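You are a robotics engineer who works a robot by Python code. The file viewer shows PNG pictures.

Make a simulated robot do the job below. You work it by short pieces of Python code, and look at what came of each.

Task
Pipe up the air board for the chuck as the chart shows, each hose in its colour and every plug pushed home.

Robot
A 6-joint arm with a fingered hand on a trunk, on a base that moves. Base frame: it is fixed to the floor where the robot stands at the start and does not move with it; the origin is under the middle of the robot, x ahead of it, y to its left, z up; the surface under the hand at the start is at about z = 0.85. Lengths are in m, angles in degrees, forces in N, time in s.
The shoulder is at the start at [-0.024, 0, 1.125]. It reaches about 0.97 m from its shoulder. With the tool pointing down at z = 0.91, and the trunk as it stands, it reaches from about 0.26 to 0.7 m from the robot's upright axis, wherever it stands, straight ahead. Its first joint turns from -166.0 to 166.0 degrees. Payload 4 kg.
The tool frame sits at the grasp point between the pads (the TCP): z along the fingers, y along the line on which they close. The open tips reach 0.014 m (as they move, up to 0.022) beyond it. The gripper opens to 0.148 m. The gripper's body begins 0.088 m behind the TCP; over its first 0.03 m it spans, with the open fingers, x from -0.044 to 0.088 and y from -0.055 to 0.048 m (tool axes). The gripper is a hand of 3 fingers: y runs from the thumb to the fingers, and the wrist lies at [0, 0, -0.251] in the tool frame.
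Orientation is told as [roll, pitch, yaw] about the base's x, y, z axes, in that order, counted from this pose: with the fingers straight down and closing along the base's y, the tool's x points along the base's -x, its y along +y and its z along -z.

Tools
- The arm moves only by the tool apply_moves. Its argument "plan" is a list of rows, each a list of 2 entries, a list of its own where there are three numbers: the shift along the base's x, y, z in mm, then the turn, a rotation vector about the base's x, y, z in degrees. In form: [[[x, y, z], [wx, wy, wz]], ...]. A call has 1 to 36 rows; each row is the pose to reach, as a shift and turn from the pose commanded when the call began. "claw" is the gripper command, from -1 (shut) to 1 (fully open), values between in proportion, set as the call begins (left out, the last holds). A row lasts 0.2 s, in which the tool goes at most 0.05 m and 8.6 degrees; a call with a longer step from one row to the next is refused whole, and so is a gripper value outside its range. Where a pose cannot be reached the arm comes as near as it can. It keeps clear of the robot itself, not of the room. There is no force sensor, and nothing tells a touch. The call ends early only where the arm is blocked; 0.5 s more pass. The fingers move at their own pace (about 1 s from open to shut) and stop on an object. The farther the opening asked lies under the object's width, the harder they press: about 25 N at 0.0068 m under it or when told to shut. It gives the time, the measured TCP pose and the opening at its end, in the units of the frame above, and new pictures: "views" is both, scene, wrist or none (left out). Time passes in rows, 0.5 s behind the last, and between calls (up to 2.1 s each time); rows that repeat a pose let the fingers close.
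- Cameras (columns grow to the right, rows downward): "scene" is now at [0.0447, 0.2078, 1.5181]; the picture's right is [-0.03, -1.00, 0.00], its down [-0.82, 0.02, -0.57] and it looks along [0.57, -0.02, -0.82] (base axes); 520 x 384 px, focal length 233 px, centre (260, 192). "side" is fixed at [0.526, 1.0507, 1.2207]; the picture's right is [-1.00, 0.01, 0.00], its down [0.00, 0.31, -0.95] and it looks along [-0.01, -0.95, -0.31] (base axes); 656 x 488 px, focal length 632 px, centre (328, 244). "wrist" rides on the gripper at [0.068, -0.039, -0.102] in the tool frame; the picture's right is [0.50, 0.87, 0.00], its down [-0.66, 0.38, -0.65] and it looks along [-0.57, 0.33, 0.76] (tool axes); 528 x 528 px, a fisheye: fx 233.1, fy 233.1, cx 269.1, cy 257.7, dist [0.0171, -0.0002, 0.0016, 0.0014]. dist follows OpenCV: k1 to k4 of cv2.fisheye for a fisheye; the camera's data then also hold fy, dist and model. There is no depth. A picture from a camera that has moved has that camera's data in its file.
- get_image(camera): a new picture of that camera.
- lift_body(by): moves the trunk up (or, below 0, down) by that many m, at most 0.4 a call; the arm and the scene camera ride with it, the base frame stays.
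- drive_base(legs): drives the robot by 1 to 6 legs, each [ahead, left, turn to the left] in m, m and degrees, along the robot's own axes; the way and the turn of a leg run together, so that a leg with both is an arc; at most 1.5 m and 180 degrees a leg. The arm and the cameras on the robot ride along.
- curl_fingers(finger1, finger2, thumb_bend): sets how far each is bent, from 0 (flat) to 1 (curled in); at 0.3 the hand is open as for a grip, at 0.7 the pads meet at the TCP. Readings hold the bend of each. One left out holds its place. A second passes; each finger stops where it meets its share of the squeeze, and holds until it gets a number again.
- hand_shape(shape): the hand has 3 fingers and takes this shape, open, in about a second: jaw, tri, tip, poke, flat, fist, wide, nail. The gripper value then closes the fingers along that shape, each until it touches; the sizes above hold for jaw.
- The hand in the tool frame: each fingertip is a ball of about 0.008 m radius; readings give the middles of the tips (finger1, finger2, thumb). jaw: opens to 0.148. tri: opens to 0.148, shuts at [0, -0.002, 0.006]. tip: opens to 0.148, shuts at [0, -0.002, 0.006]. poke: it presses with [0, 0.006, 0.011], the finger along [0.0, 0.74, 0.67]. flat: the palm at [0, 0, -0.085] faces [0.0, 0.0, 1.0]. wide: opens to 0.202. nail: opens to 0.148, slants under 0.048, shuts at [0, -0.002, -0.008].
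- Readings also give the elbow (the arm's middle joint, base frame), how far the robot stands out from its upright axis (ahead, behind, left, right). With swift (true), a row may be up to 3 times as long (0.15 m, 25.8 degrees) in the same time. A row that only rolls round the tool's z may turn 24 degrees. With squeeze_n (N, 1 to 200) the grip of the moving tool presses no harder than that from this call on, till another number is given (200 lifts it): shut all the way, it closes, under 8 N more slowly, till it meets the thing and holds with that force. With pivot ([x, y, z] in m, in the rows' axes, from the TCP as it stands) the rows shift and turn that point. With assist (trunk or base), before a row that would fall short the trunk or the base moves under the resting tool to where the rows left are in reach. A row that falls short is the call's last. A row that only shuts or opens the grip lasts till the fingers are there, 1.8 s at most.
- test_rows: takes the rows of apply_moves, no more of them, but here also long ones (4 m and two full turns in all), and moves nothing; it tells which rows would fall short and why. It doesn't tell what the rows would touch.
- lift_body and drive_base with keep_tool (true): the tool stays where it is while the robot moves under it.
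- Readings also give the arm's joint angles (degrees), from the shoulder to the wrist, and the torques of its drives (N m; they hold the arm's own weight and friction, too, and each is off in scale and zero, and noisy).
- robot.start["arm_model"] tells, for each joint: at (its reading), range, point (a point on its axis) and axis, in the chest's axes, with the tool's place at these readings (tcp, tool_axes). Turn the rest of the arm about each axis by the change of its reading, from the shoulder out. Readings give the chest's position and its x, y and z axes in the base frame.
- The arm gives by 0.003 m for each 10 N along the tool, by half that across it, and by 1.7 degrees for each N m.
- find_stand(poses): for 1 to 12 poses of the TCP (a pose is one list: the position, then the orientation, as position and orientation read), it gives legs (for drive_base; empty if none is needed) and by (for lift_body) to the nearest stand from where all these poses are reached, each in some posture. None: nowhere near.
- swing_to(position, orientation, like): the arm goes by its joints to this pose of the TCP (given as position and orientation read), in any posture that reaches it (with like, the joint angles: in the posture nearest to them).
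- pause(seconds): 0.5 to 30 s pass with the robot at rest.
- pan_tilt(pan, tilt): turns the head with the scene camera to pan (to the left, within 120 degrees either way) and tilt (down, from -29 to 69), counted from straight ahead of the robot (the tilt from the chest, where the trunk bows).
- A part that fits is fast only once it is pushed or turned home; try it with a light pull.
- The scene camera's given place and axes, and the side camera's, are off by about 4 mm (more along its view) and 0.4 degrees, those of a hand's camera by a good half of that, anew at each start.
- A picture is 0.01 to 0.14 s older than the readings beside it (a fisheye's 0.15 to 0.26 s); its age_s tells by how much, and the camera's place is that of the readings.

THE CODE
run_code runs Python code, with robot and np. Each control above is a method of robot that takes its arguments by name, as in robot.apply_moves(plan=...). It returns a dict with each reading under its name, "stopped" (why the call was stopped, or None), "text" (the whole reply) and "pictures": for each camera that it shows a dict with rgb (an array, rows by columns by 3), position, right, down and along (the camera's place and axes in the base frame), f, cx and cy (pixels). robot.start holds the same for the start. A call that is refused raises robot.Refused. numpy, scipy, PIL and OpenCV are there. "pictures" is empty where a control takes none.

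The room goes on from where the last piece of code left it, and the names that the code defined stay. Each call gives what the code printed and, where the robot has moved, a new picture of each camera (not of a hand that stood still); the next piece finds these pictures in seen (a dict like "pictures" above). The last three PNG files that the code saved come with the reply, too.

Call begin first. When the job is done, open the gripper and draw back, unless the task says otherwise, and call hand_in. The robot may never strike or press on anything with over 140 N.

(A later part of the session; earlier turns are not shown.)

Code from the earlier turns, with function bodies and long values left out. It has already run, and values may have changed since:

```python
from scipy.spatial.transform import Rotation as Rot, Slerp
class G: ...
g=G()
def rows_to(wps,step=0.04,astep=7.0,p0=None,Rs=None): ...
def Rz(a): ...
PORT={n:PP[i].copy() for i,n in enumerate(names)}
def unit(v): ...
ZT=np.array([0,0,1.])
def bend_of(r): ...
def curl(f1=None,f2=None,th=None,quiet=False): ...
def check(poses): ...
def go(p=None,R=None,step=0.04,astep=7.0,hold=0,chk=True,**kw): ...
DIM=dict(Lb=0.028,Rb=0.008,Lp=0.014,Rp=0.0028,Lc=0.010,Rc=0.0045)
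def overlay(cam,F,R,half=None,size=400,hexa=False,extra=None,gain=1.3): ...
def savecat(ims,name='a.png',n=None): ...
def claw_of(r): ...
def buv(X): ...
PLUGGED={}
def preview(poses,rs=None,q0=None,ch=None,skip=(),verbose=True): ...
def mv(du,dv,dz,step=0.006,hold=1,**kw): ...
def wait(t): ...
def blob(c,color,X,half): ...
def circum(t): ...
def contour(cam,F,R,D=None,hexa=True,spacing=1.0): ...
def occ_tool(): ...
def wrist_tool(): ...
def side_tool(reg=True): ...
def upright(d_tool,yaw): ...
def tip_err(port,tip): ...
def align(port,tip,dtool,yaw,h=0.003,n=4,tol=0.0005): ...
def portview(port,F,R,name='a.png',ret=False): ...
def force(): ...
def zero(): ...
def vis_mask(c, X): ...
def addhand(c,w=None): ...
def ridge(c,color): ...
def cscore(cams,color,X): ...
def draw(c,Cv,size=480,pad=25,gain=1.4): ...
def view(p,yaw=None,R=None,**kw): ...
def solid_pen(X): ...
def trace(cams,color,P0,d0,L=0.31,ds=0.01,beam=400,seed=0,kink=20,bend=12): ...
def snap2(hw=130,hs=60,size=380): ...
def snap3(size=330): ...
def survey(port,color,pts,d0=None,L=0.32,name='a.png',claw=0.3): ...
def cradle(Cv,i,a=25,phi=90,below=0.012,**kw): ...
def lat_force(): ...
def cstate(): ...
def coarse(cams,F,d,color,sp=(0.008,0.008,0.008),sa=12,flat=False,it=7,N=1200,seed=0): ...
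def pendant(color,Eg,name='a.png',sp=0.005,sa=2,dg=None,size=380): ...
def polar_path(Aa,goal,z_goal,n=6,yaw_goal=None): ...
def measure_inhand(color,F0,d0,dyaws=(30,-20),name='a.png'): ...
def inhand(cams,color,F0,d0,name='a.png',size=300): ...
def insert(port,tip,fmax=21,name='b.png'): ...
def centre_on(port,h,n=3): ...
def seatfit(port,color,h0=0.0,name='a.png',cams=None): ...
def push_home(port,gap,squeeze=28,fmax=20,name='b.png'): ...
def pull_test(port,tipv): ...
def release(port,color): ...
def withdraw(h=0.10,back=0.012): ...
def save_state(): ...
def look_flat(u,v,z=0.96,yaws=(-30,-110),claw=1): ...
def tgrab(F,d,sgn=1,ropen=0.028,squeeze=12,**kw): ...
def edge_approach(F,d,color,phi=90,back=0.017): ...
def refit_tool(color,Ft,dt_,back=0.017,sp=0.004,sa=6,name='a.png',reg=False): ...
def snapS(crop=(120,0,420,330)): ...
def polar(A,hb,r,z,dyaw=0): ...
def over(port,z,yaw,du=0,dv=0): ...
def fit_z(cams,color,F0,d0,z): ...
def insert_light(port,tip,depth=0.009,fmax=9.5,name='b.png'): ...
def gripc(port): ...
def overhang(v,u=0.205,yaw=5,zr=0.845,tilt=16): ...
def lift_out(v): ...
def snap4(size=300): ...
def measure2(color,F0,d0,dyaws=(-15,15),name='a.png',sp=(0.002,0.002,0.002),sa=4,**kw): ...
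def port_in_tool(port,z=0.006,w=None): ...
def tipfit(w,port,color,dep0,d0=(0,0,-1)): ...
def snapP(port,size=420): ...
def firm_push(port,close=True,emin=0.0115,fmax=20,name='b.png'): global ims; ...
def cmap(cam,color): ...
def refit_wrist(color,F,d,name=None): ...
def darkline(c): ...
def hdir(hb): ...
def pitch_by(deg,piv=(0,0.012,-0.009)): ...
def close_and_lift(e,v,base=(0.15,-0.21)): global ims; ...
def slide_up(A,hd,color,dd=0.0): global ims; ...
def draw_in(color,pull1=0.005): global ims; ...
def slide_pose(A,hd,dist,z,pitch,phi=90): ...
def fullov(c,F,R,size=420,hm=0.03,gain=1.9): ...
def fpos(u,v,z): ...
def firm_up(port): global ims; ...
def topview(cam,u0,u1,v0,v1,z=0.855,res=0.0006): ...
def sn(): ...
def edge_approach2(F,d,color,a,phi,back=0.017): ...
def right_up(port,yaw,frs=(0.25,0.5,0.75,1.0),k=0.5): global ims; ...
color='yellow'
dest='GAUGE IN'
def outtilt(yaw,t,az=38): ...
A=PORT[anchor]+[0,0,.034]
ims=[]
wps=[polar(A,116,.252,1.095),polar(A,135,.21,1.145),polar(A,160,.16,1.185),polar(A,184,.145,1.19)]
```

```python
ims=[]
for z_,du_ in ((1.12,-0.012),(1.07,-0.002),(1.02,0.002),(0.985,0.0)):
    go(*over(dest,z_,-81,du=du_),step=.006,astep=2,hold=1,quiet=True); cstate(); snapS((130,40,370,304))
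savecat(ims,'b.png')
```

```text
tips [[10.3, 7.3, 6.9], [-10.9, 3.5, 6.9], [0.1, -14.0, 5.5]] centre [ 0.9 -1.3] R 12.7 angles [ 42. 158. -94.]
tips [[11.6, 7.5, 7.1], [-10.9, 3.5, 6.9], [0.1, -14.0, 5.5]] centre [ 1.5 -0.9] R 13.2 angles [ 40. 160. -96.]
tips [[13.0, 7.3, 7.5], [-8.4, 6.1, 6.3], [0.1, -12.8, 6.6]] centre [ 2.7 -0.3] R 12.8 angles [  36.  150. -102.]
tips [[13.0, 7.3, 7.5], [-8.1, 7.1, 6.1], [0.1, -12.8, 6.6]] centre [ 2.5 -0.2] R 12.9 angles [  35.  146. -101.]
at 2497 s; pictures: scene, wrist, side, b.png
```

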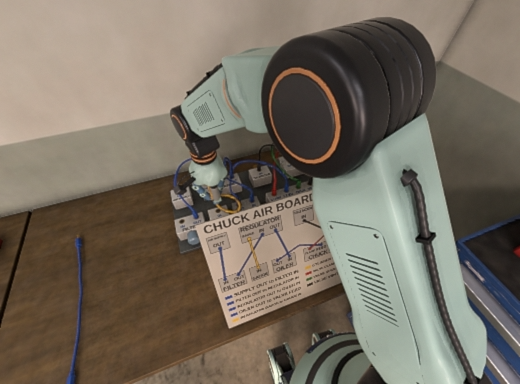

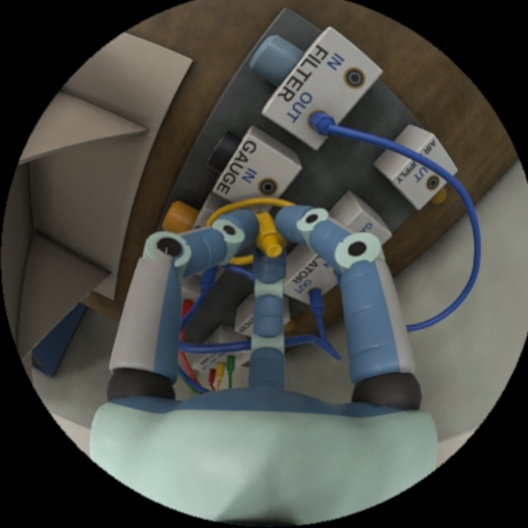

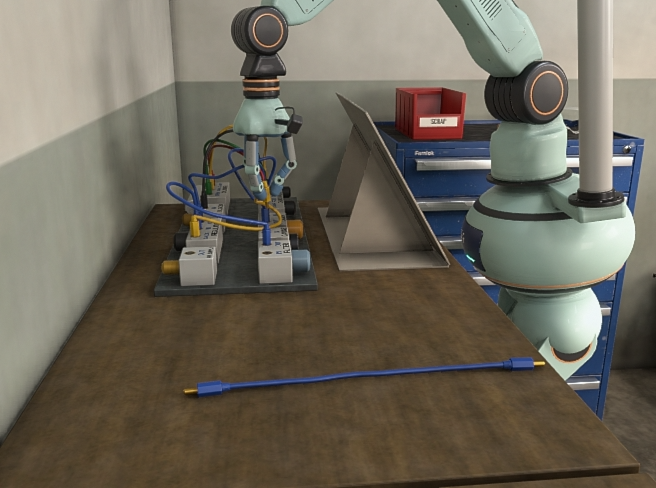

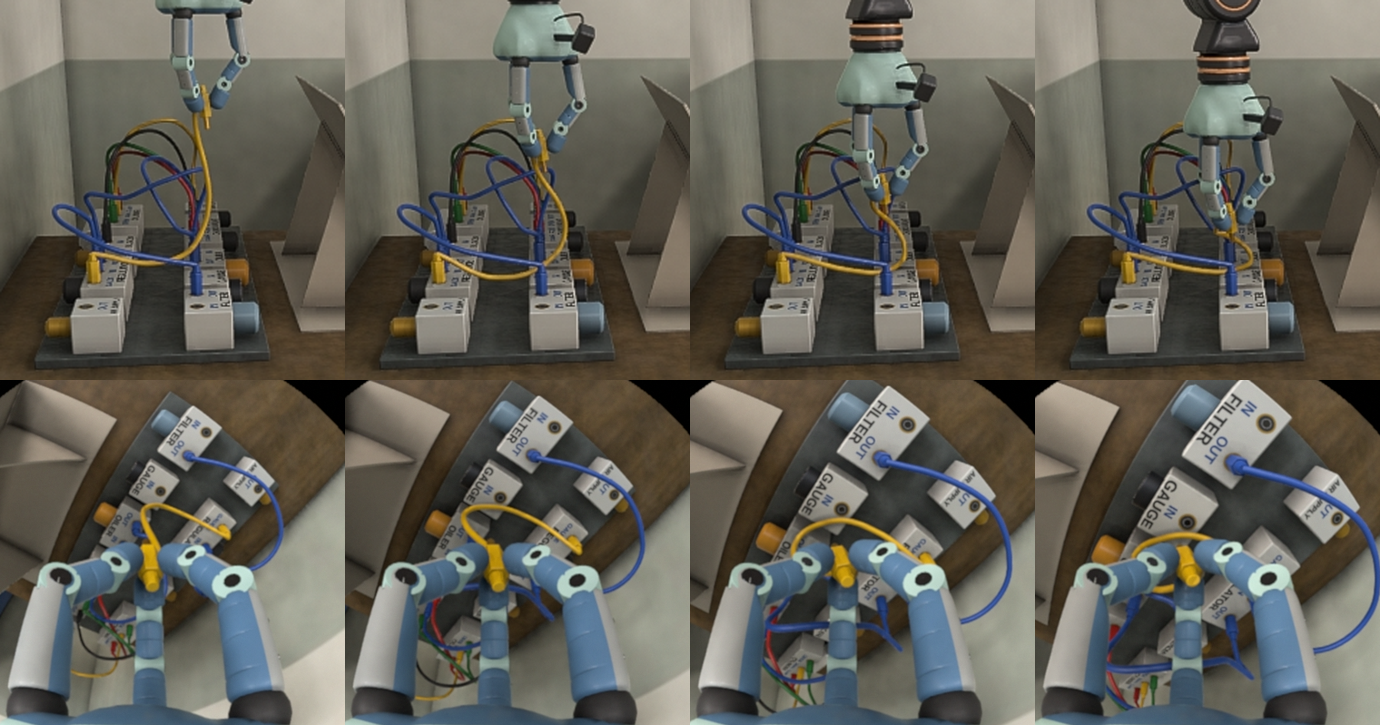

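```python
ims=[]
for z_,du_ in ((1.07,-0.002),(1.14,-0.015),(1.20,-0.027)):
    go(*over(dest,z_,-81,du=du_),step=.006,astep=2,hold=1,quiet=True); cstate(); snapS((130,10,370,274))
savecat(ims,'b.png'); ims=[]; snap3(360)
for sq in (12,25):
    go(hold=4,claw=-1,squeeze_n=sq,quiet=True,chk=False); cstate(); snap3(360)
    c=circum(np.array(g.last['fingertips']))
    if np.linalg.norm(c)>0.0045: break
savecat(ims)
```

```text
tips [[12.9, 6.5, 8.4], [-8.1, 7.1, 6.1], [0.3, -12.5, 6.1]] centre [ 2.2 -0.1] R 12.6 angles [ 32. 145. -99.]
tips [[12.9, 6.5, 8.4], [-7.8, 8.6, 6.1], [0.3, -12.5, 6.1]] centre [1.8 0.2] R 12.8 angles [ 30. 139. -97.]
tips [[12.9, 6.5, 8.4], [-6.9, 8.6, 5.8], [-0.3, -13.1, 7.0]] centre [ 2.1 -0.5] R 12.8 angles [  33.  135. -101.]
tips [[12.3, 5.6, 7.0], [-8.1, 6.7, 6.3], [0.0, -13.0, 6.1]] centre [ 1.7 -0.8] R 12.3 angles [ 31. 143. -98.]
tips [[12.3, 5.6, 7.0], [-8.1, 6.7, 6.3], [-0.1, -11.9, 6.8]] centre [ 1.8 -0.1] R 12.0 angles [ 28. 146. -99.]
at 2509 s; pictures: scene, wrist, side, b.png, a.png
```

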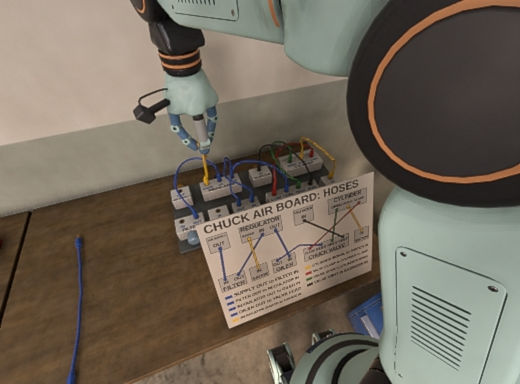

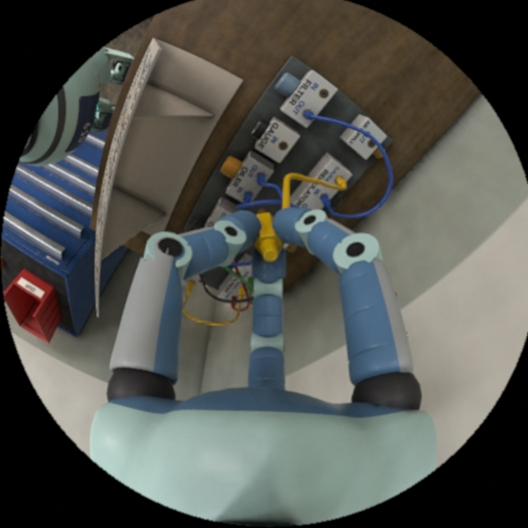

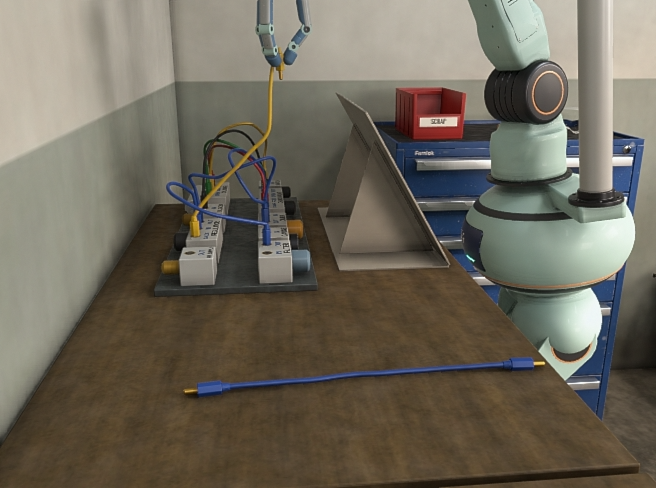

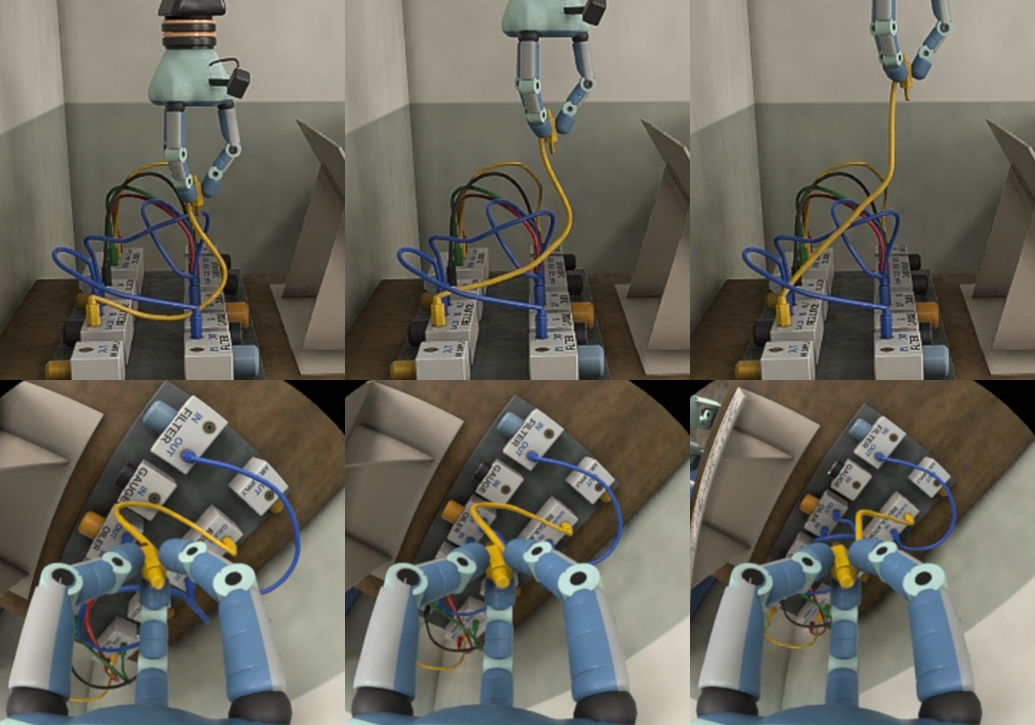

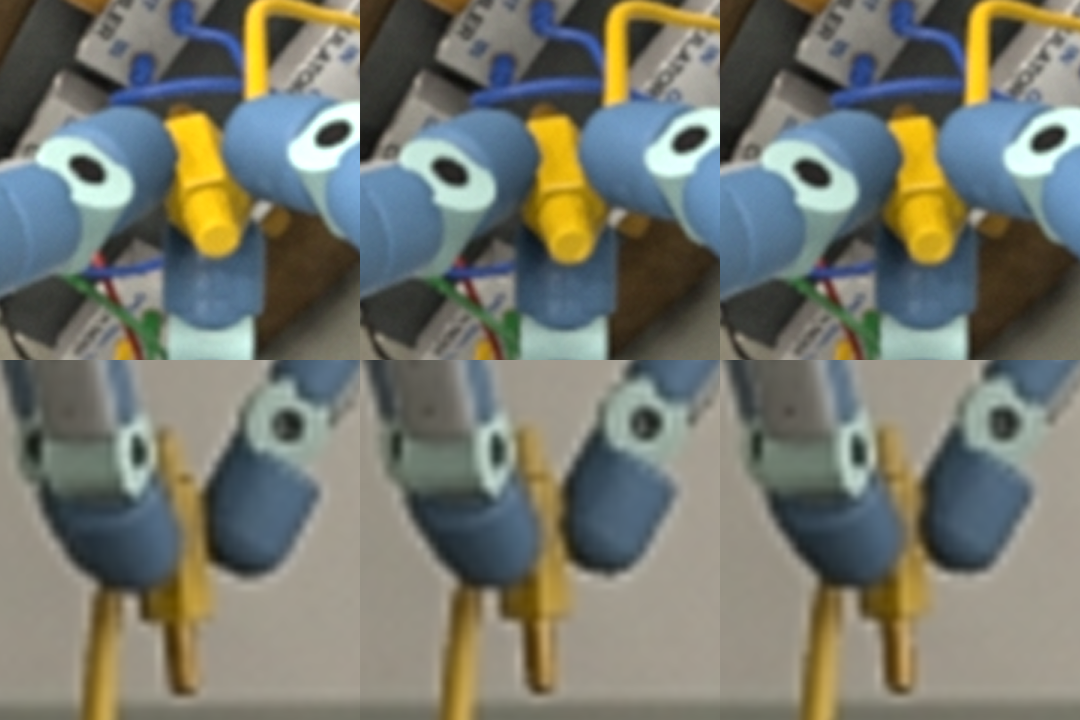

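```python
def ptilt(hb,r,z,t,dyaw=0):
    p,R=polar(A,hb,r,z,dyaw); ax=np.cross(ZT,-hdir(hb))
    return p,Rot.from_rotvec(-np.radians(t)*ax).as_matrix()@R
print(buv(ptilt(184,.145,1.2,50)[1][:,2]), g.last['joint angles'])
for hb in (184,170,160,150):
    wps=[ptilt(hb,.147,1.20,0),ptilt(hb,.147,1.20,30),ptilt(hb,.14,1.19,60),ptilt(hb,.115,1.14,60),ptilt(hb,.11,1.11,30),ptilt(hb,.115,1.08,0)]
    ps=rows_to(wps,.02,4); pv=preview(ps,[.012]*3); print(hb,check(ps)[0],np.array(pv['qs'])[::8].round(0).tolist())
```

```text
[ 0.7642  0.0534 -0.6428] [-26.8, 13.5, 0.0, 77.9, -3.3, 81.9, 18.0]
preview: margin (15.7, 3) ikerr 0.0001 q end [-25.  22.  85.  -3.  66.  17.] [(42.4, 'chart', 'cam', 19), (131.2, 'plug FILTER OUT', 'f1', 35), (132.2, 'plug OILER OUT', 'f2', 35)]
184 True [[-27.0, 14.0, 78.0, -3.0, 82.0, 18.0], [-32.0, -4.0, 107.0, -22.0, 44.0, 34.0], [-37.0, -9.0, 131.0, -104.0, 27.0, 116.0], [-31.0, 2.0, 119.0, -55.0, 21.0, 67.0], [-26.0, 15.0, 95.0, -8.0, 53.0, 21.0]]
preview: margin (24.0, 3) ikerr 0.0001 q end [-28.  24.  82.  -4.  67.  34.] [(59.3, 'chart', 'palm', 22), (124.4, 'plug FILTER OUT', 'f1', 38), (143.9, 'plug OILER OUT', 'f2', 38)]
170 True [[-28.0, 14.0, 77.0, -4.0, 82.0, 22.0], [-37.0, 6.0, 91.0, -19.0, 63.0, 47.0], [-46.0, -1.0, 115.0, -66.0, 45.0, 92.0], [-43.0, 6.0, 119.0, -84.0, 40.0, 111.0], [-34.0, 13.0, 100.0, -25.0, 46.0, 53.0]]
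preview: margin (30.3, 5) ikerr 0.0000 q end [-29.  26.  79.  -4.  69.  45.] [(71.8, 'chart', 'palm', 25), (122.5, 'plug FILTER OUT', 'th', 41), (154.5, 'plug OILER OUT', 'f2', 41)]
160 True [[-28.0, 14.0, 77.0, -4.0, 82.0, 22.0], [-36.0, 16.0, 76.0, -10.0, 78.0, 52.0], [-47.0, 6.0, 99.0, -46.0, 58.0, 82.0], [-51.0, 11.0, 114.0, -84.0, 57.0, 120.0], [-41.0, 14.0, 101.0, -46.0, 48.0, 83.0], [-31.0, 24.0, 82.0, -7.0, 65.0, 48.0]]
preview: margin (28.1, 5) ikerr 0.0000 q end [-31.  28.  75.  -4.  71.  57.] [(98.5, 'chart', 'palm', 27), (122.2, 'plug FILTER OUT', 'th', 43), (155.8, 'plug REG GAUGE', 'f1', 43)]
150 True [[-28.0, 15.0, 76.0, -4.0, 82.0, 23.0], [-35.0, 23.0, 64.0, -4.0, 87.0, 59.0], [-47.0, 14.0, 84.0, -36.0, 70.0, 82.0], [-56.0, 16.0, 101.0, -73.0, 71.0, 115.0], [-46.0, 19.0, 96.0, -55.0, 58.0, 100.0], [-35.0, 24.0, 81.0, -16.0, 63.0, 66.0]]
at 2509 s; pictures: scene, wrist, side
```

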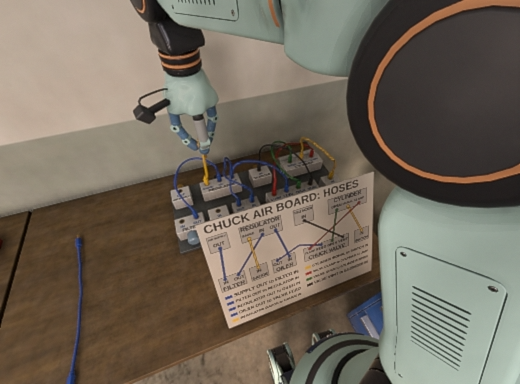

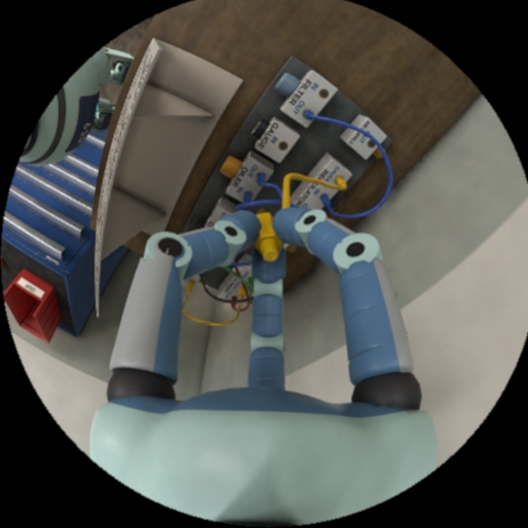

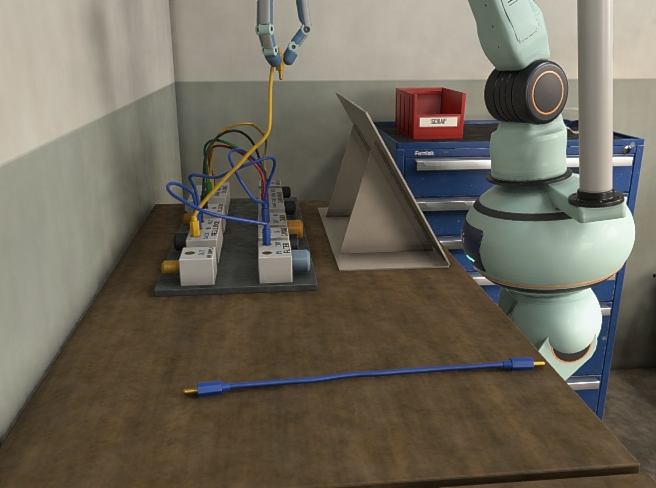

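```python
ims=[]; zero()
for w_ in [ptilt(167,.147,1.192,0),ptilt(167,.145,1.188,30),ptilt(167,.14,1.18,60),ptilt(167,.125,1.15,62)]:
    go(*w_,step=.006,astep=2.5,hold=1,quiet=True); cstate(); snapS((130,0,400,297))
savecat(ims,'b.png')
```

```text
tips [[12.3, 5.6, 7.0], [-8.1, 6.7, 6.3], [-0.1, -11.9, 6.8]] centre [ 1.8 -0.1] R 12.0 angles [ 28. 146. -99.]
tips [[12.3, 5.6, 7.0], [-8.1, 6.7, 6.3], [-0.1, -11.9, 6.8]] centre [ 1.8 -0.1] R 12.0 angles [ 28. 146. -99.]
tips [[12.3, 5.6, 7.0], [-8.1, 6.7, 6.3], [-0.1, -11.9, 6.8]] centre [ 1.8 -0.1] R 12.0 angles [ 28. 146. -99.]
tips [[12.3, 5.6, 7.0], [-8.1, 6.7, 6.3], [-0.1, -11.9, 6.8]] centre [ 1.8 -0.1] R 12.0 angles [ 28. 146. -99.]
at 2518 s; pictures: scene, wrist, side, b.png
```

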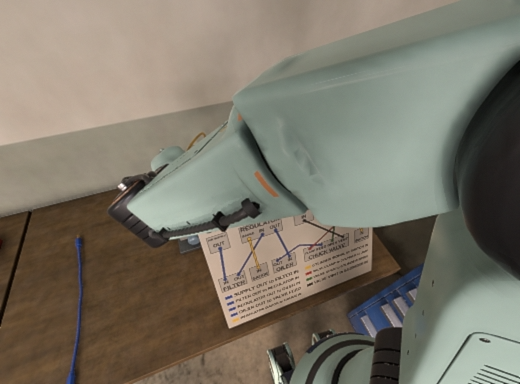

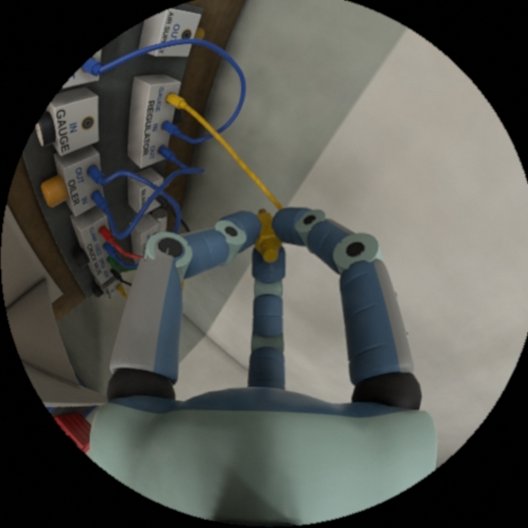

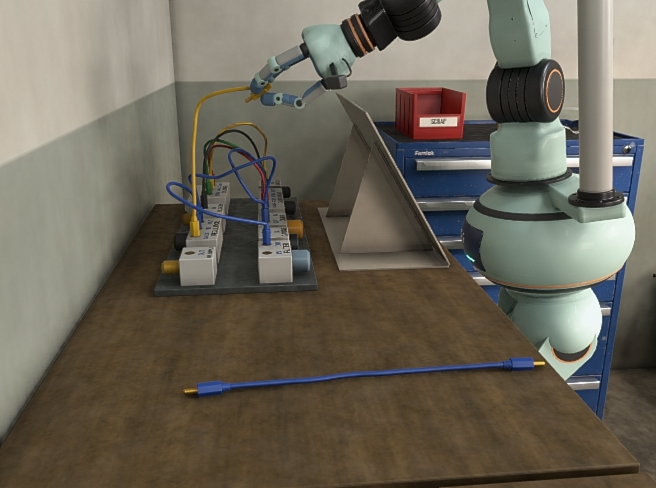

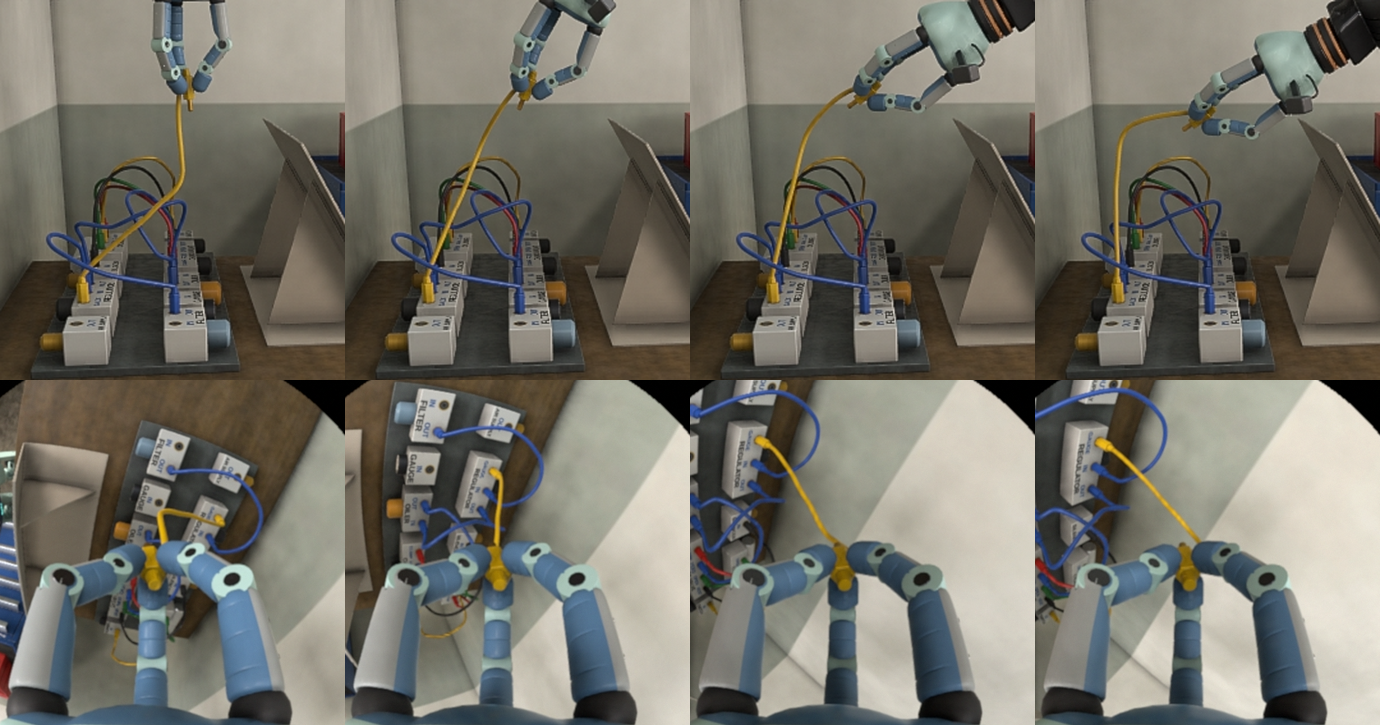

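```python
ims=[]
for w_ in [ptilt(167,.115,1.125,52),ptilt(170,.11,1.10,38),ptilt(173,.11,1.08,22)]:
    go(*w_,step=.005,astep=2,hold=1,quiet=True); cstate(); snapS((130,0,400,297))
savecat(ims,'b.png'); ims=[]; snap3(400); savecat(ims)
```

```text
tips [[12.3, 5.6, 7.0], [-8.1, 6.7, 6.3], [-0.1, -11.9, 6.8]] centre [ 1.8 -0.1] R 12.0 angles [ 28. 146. -99.]
tips [[11.7, 5.2, 6.6], [-8.1, 6.7, 6.3], [-0.1, -11.9, 6.8]] centre [ 1.3 -0.3] R 11.7 angles [ 28. 144. -97.]
tips [[11.7, 5.2, 6.6], [-8.1, 6.7, 6.3], [-0.1, -11.9, 6.8]] centre [ 1.3 -0.3] R 11.7 angles [ 28. 144. -97.]
at 2524 s; pictures: scene, wrist, side, b.png, a.png
```

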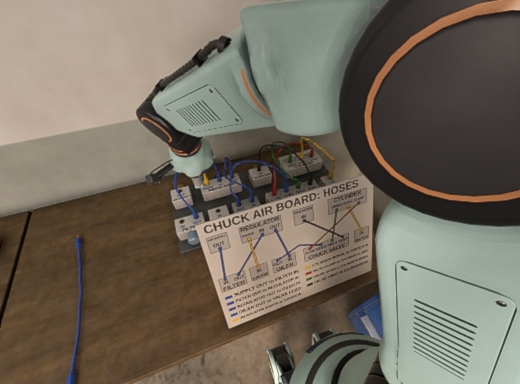

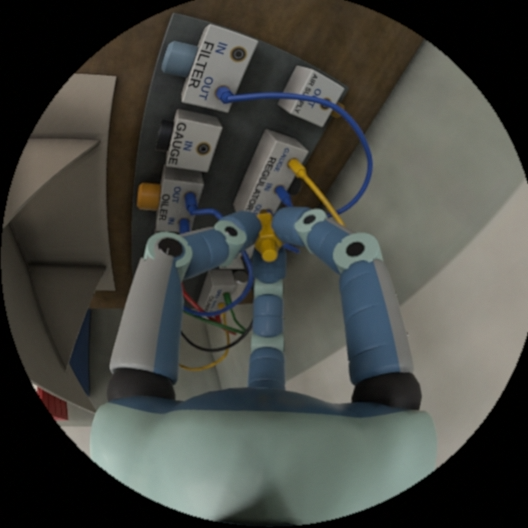

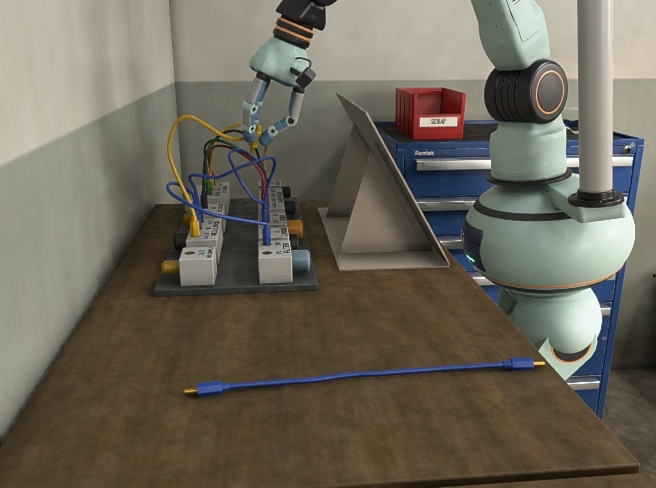

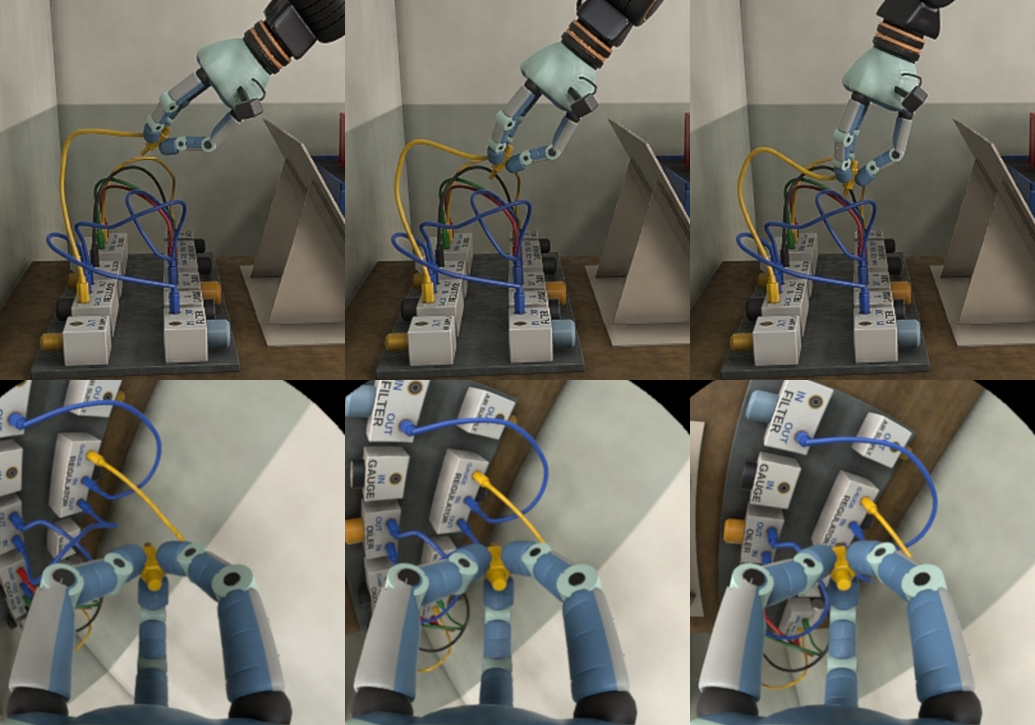

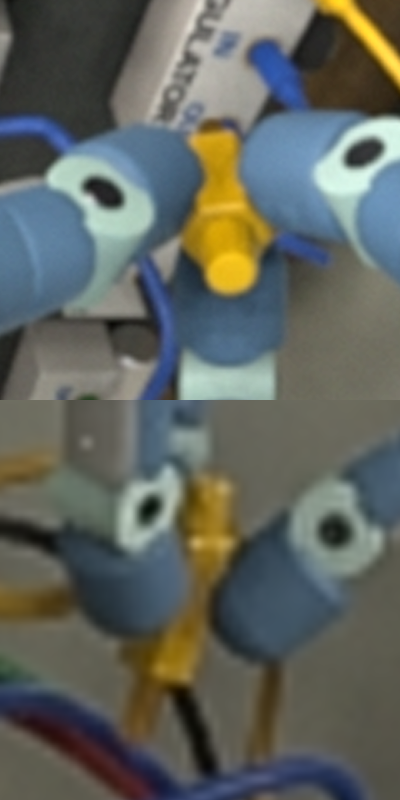

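```python
ims=[]
for w_ in [ptilt(178,.114,1.045,10),ptilt(183,.118,1.01,3),over(dest,.985,-81)]:
    go(*w_,step=.005,astep=2,hold=1,quiet=True); cstate(); snapS((130,60,370,324))
savecat(ims,'b.png')
cams=[wrist_tool(),side_tool()]
Fi,Ri=fit_z(cams[:1],color,np.array([0.0013,-0.001,0.021]),np.array([0.0,-0.03,1.]),0.021)
savecat([overlay(cams[0],Fi,Ri,size=560,half=34,gain=1.7),overlay(cams[1],Fi,Ri,size=560,half=20,gain=1.5)])
```

```text
tips [[11.7, 5.2, 6.6], [-7.2, 5.3, 6.5], [-0.1, -11.9, 6.8]] centre [ 2.2 -0.9] R 11.3 angles [  33.  147. -102.]
tips [[11.7, 5.2, 6.6], [-7.2, 5.3, 6.5], [-0.1, -11.9, 6.8]] centre [ 2.2 -0.9] R 11.3 angles [  33.  147. -102.]
tips [[11.7, 5.2, 6.6], [-7.2, 5.3, 6.5], [-0.1, -11.9, 6.8]] centre [ 2.2 -0.9] R 11.3 angles [  33.  147. -102.]
F [ 0.9 -1.6 21. ] tip [-0.6 -1.7 35.5] tilt [-5.9 -0.1]
at 2530 s; pictures: scene, wrist, side, b.png, a.png
```

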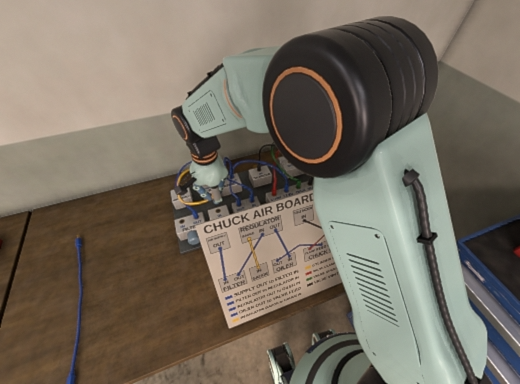

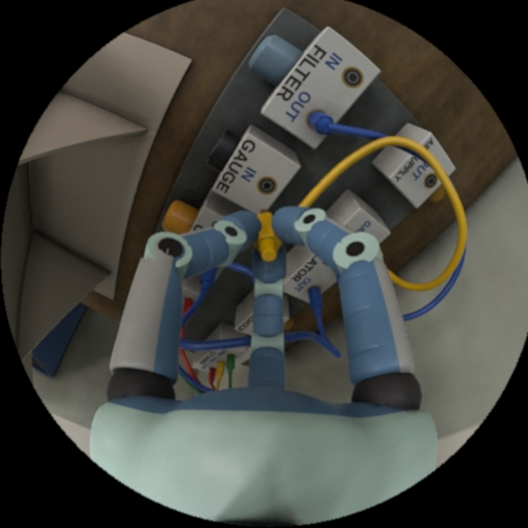

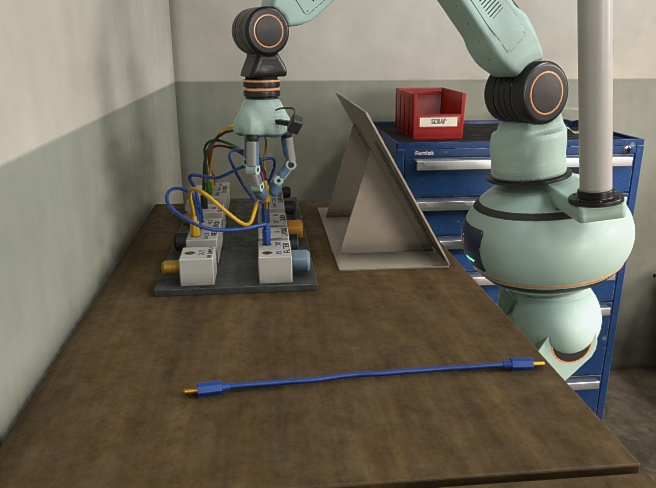

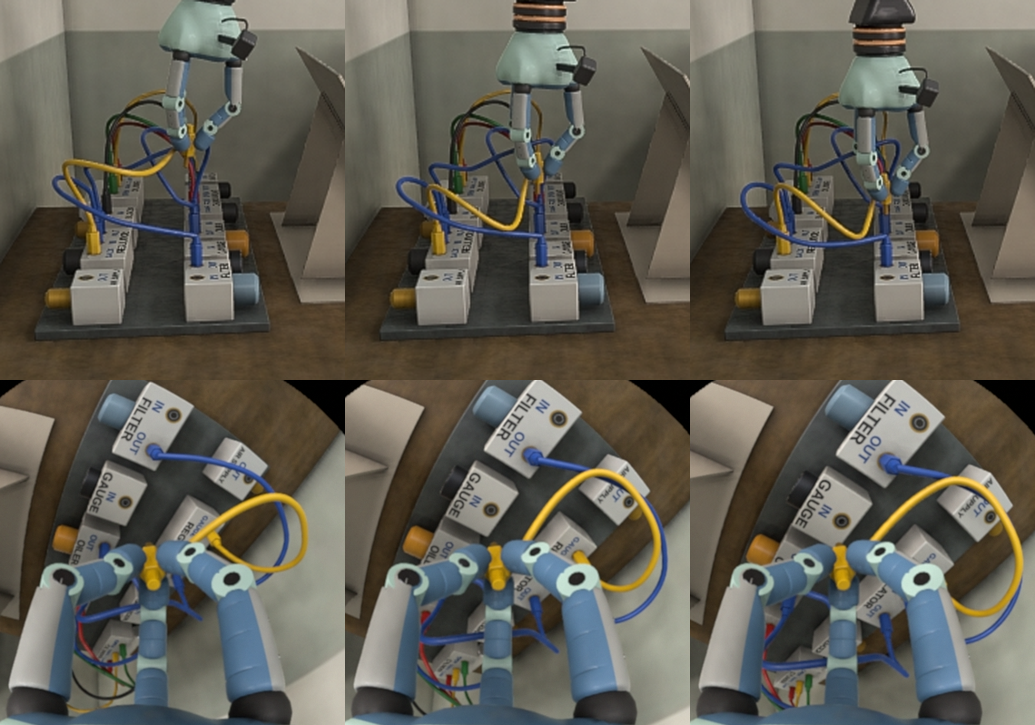

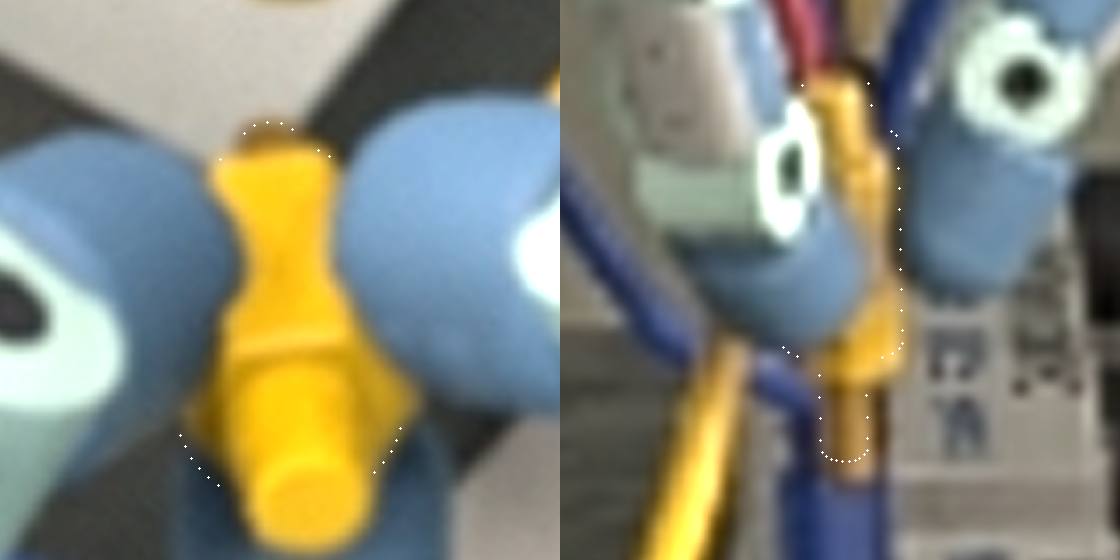

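```python
Fi,Ri=fit_z(cams[:1],color,np.array([0.0,-0.001,0.0235]),np.array([-0.1,0.0,1.]),0.0235)
R_=g.R.copy(); cs=[cams[0],cams[1]]
for dy in (-25,20):
    go(None,Rz(dy)@R_,astep=2.5,hold=3,quiet=True,minclear=-3); cs.append(side_tool())
go(None,R_,astep=2.5,hold=3,quiet=True,minclear=-3); cs+=[side_tool(),wrist_tool()]; cstate()
savecat([overlay(c,Fi,Ri,size=330,half=0.022*c['f']/np.linalg.norm(c['position']),gain=1.6) for c in cs],n=3)
```

```text
F [-0.1 -1.  23.5] tip [-2.1 -1.2 38. ] tilt [-7.6 -0.7]
tips [[11.7, 5.2, 6.6], [-7.2, 5.3, 6.5], [-0.1, -11.9, 6.8]] centre [ 2.2 -0.9] R 11.3 angles [  33.  147. -102.]
at 2539 s; pictures: scene, wrist, side, a.png
```

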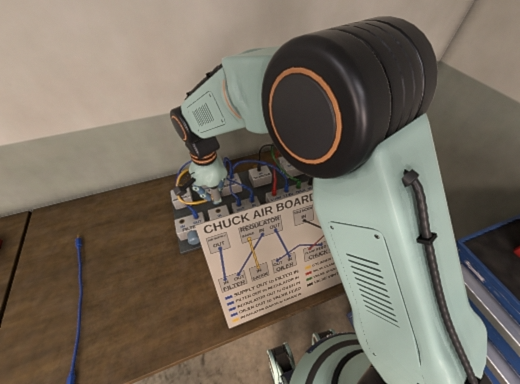

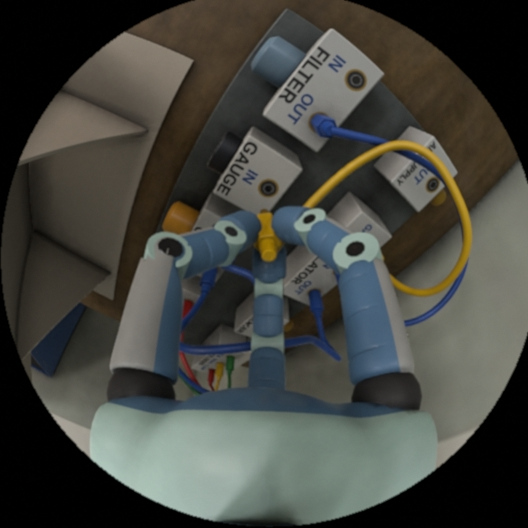

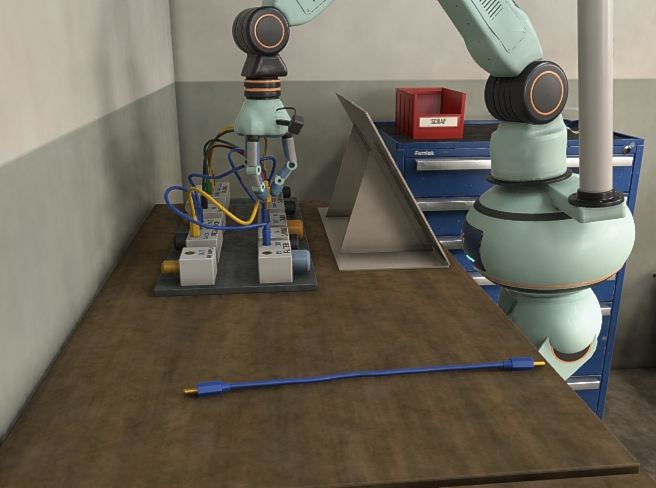

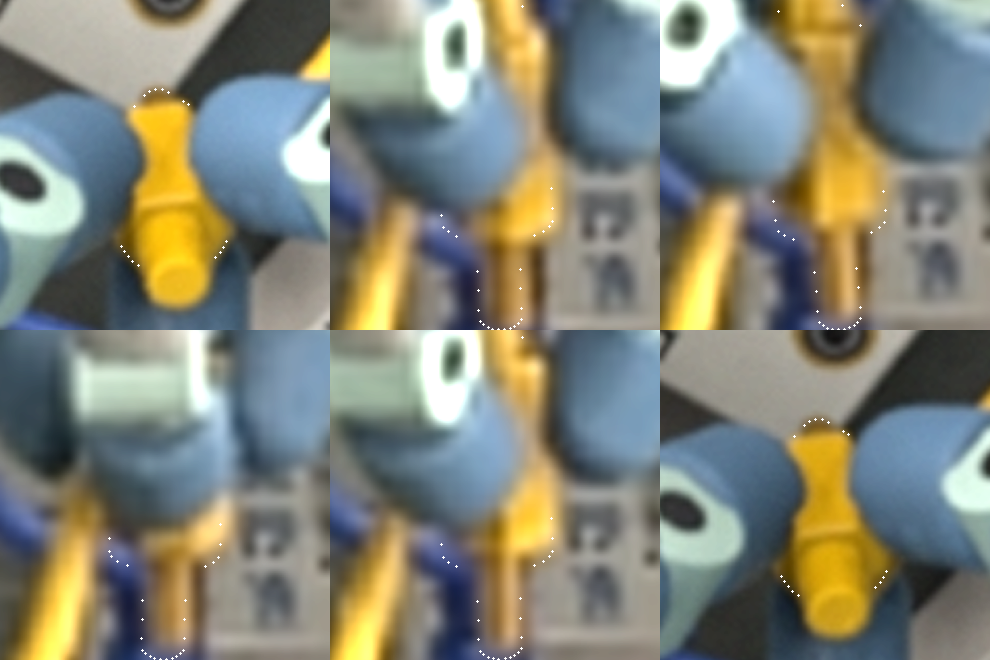

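```python
Fi,Ri=fit_z([cs[0],cs[-1]],color,np.array([0.0,-0.001,0.0227]),np.array([-0.1,0.0,1.]),0.0227)
dt=Ri[:,0]; tip=Fi+DIM['Lp']*dt+np.array([0.0002,-0.0003,0])
R=upright(dt,-81); go(PORT[dest]+[0,0,0.018]-R@tip,R,step=0.005,astep=2,hold=1,quiet=True,minclear=-3)
align(dest,tip,dt,-81,h=0.004)
cstate(); portview(dest,Fi,Ri)
```

```text
F [ 0.2 -0.9 22.7] tip [-1.6 -1.3 37.2] tilt [-6.9 -1.5]
tip err uvz [ 0.7 -0.4  1.3]
tip err uvz [-0.4 -0.1  1.8]
tip err uvz [-0.5  0.1  3.1]
tips [[11.7, 5.2, 6.6], [-7.2, 5.3, 6.5], [-0.1, -11.9, 6.8]] centre [ 2.2 -0.9] R 11.3 angles [  33.  147. -102.]
at 2544 s; pictures: scene, wrist, side, a.png
```

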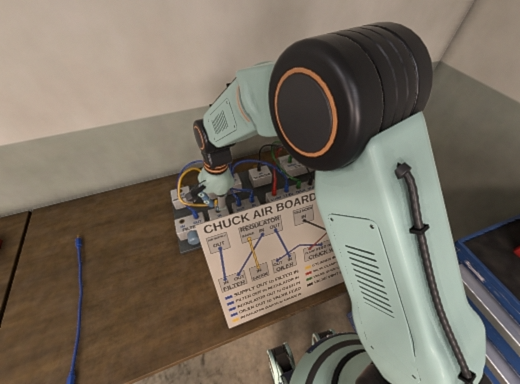

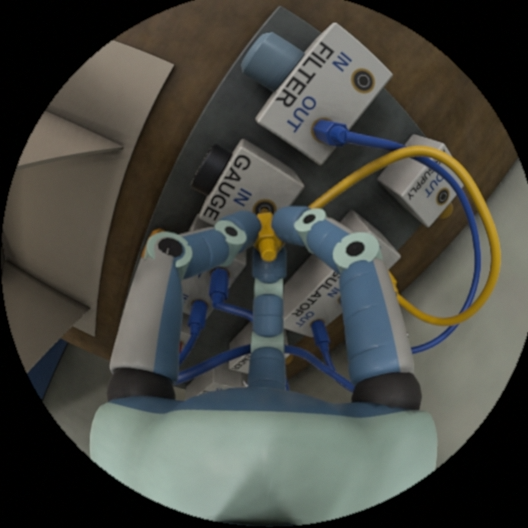

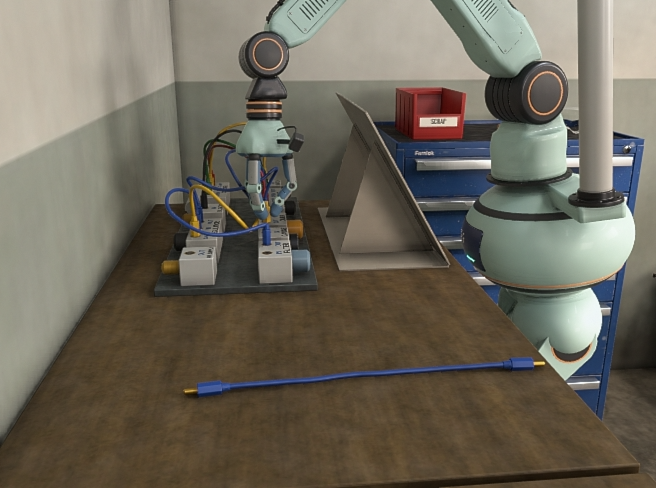

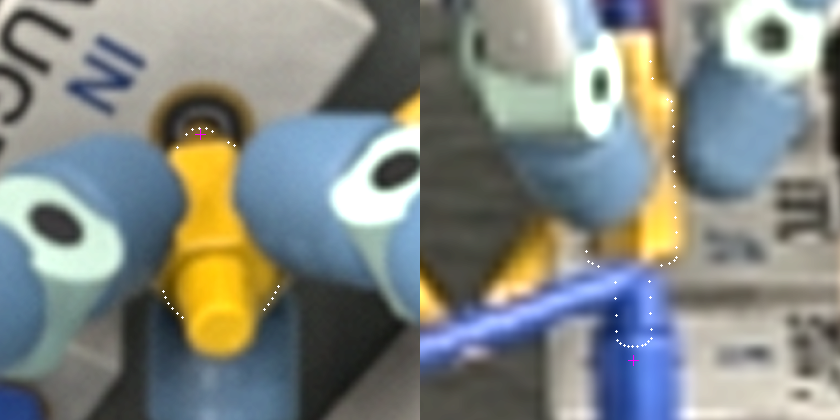

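```python
ok=insert(dest,tip)
```

```text
-0.5/0N(0.3,-0.1) 1.5/1N(0.1,0.1) 4.0/2N(-0.2,0.6) 5.4/4N(-0.3,0.3) 5.7/5N(-0.2,0.3) 9.1/5N(-0.8,0.4) 10.0/8N(-0.7,0.3) 10.4/8N(-0.5,0.2) 11.6/11N(-0.2,0.6) 12.1/13N(-0.2,0.4) 13.7/12N(-0.3,0.3) 16.3/14N(-0.5,0.6) 16.9/18N(-0.2,0.6) 17.3/21N(-0.1,0.7)
seated? True
tips [[11.9, 5.0, 6.5], [-7.1, 6.1, 5.0], [0.2, -10.6, 4.6]] centre [2.1 0.2] R 10.9 angles [  26.  147. -100.]
at 2552 s; pictures: scene, wrist, side, b.png
```

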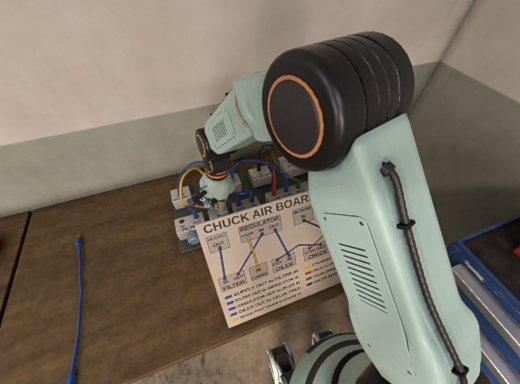

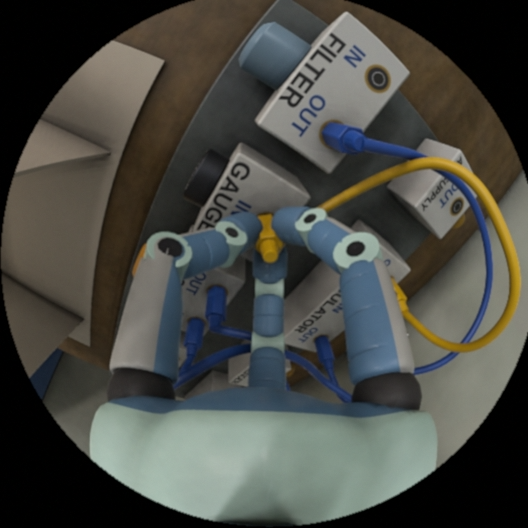

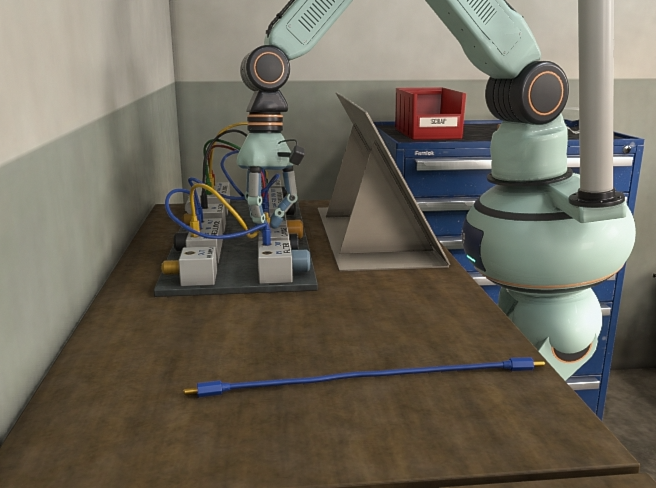

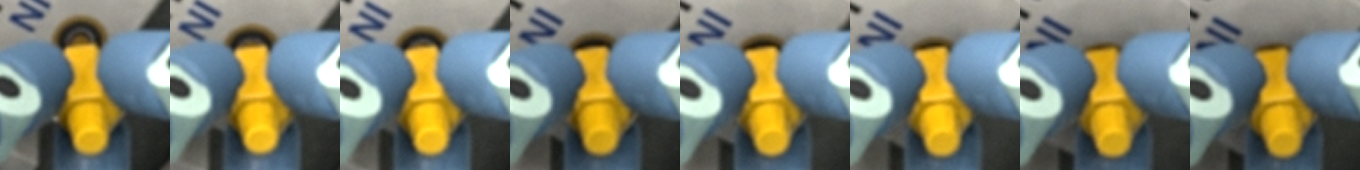

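```python
pull_test(dest,tip)
go(hold=4,claw=claw_of(0.024),quiet=True,chk=False); PLUGGED[dest]=color
ims=[]; snap2(130,70,330)
for dz in (20,35,70):
    mv(-3,0,dz,step=0.01,chk=False); snap2(190,90,330)
savecat(ims,'b.png')
gap=seatfit(dest,color,0.0); save_state()
```

```text
pull and re-press 16.9/13N 16.1/5N 16.1/0N 15.4/-2N 15.3/-6N 15.8/-2N 16.4/3N 16.7/11N 17.1/16N
GAUGE IN gap -3.4 mm tilt [ 3.3 -4.5]
at 2564 s; pictures: scene, wrist, side, b.png, a.png
```

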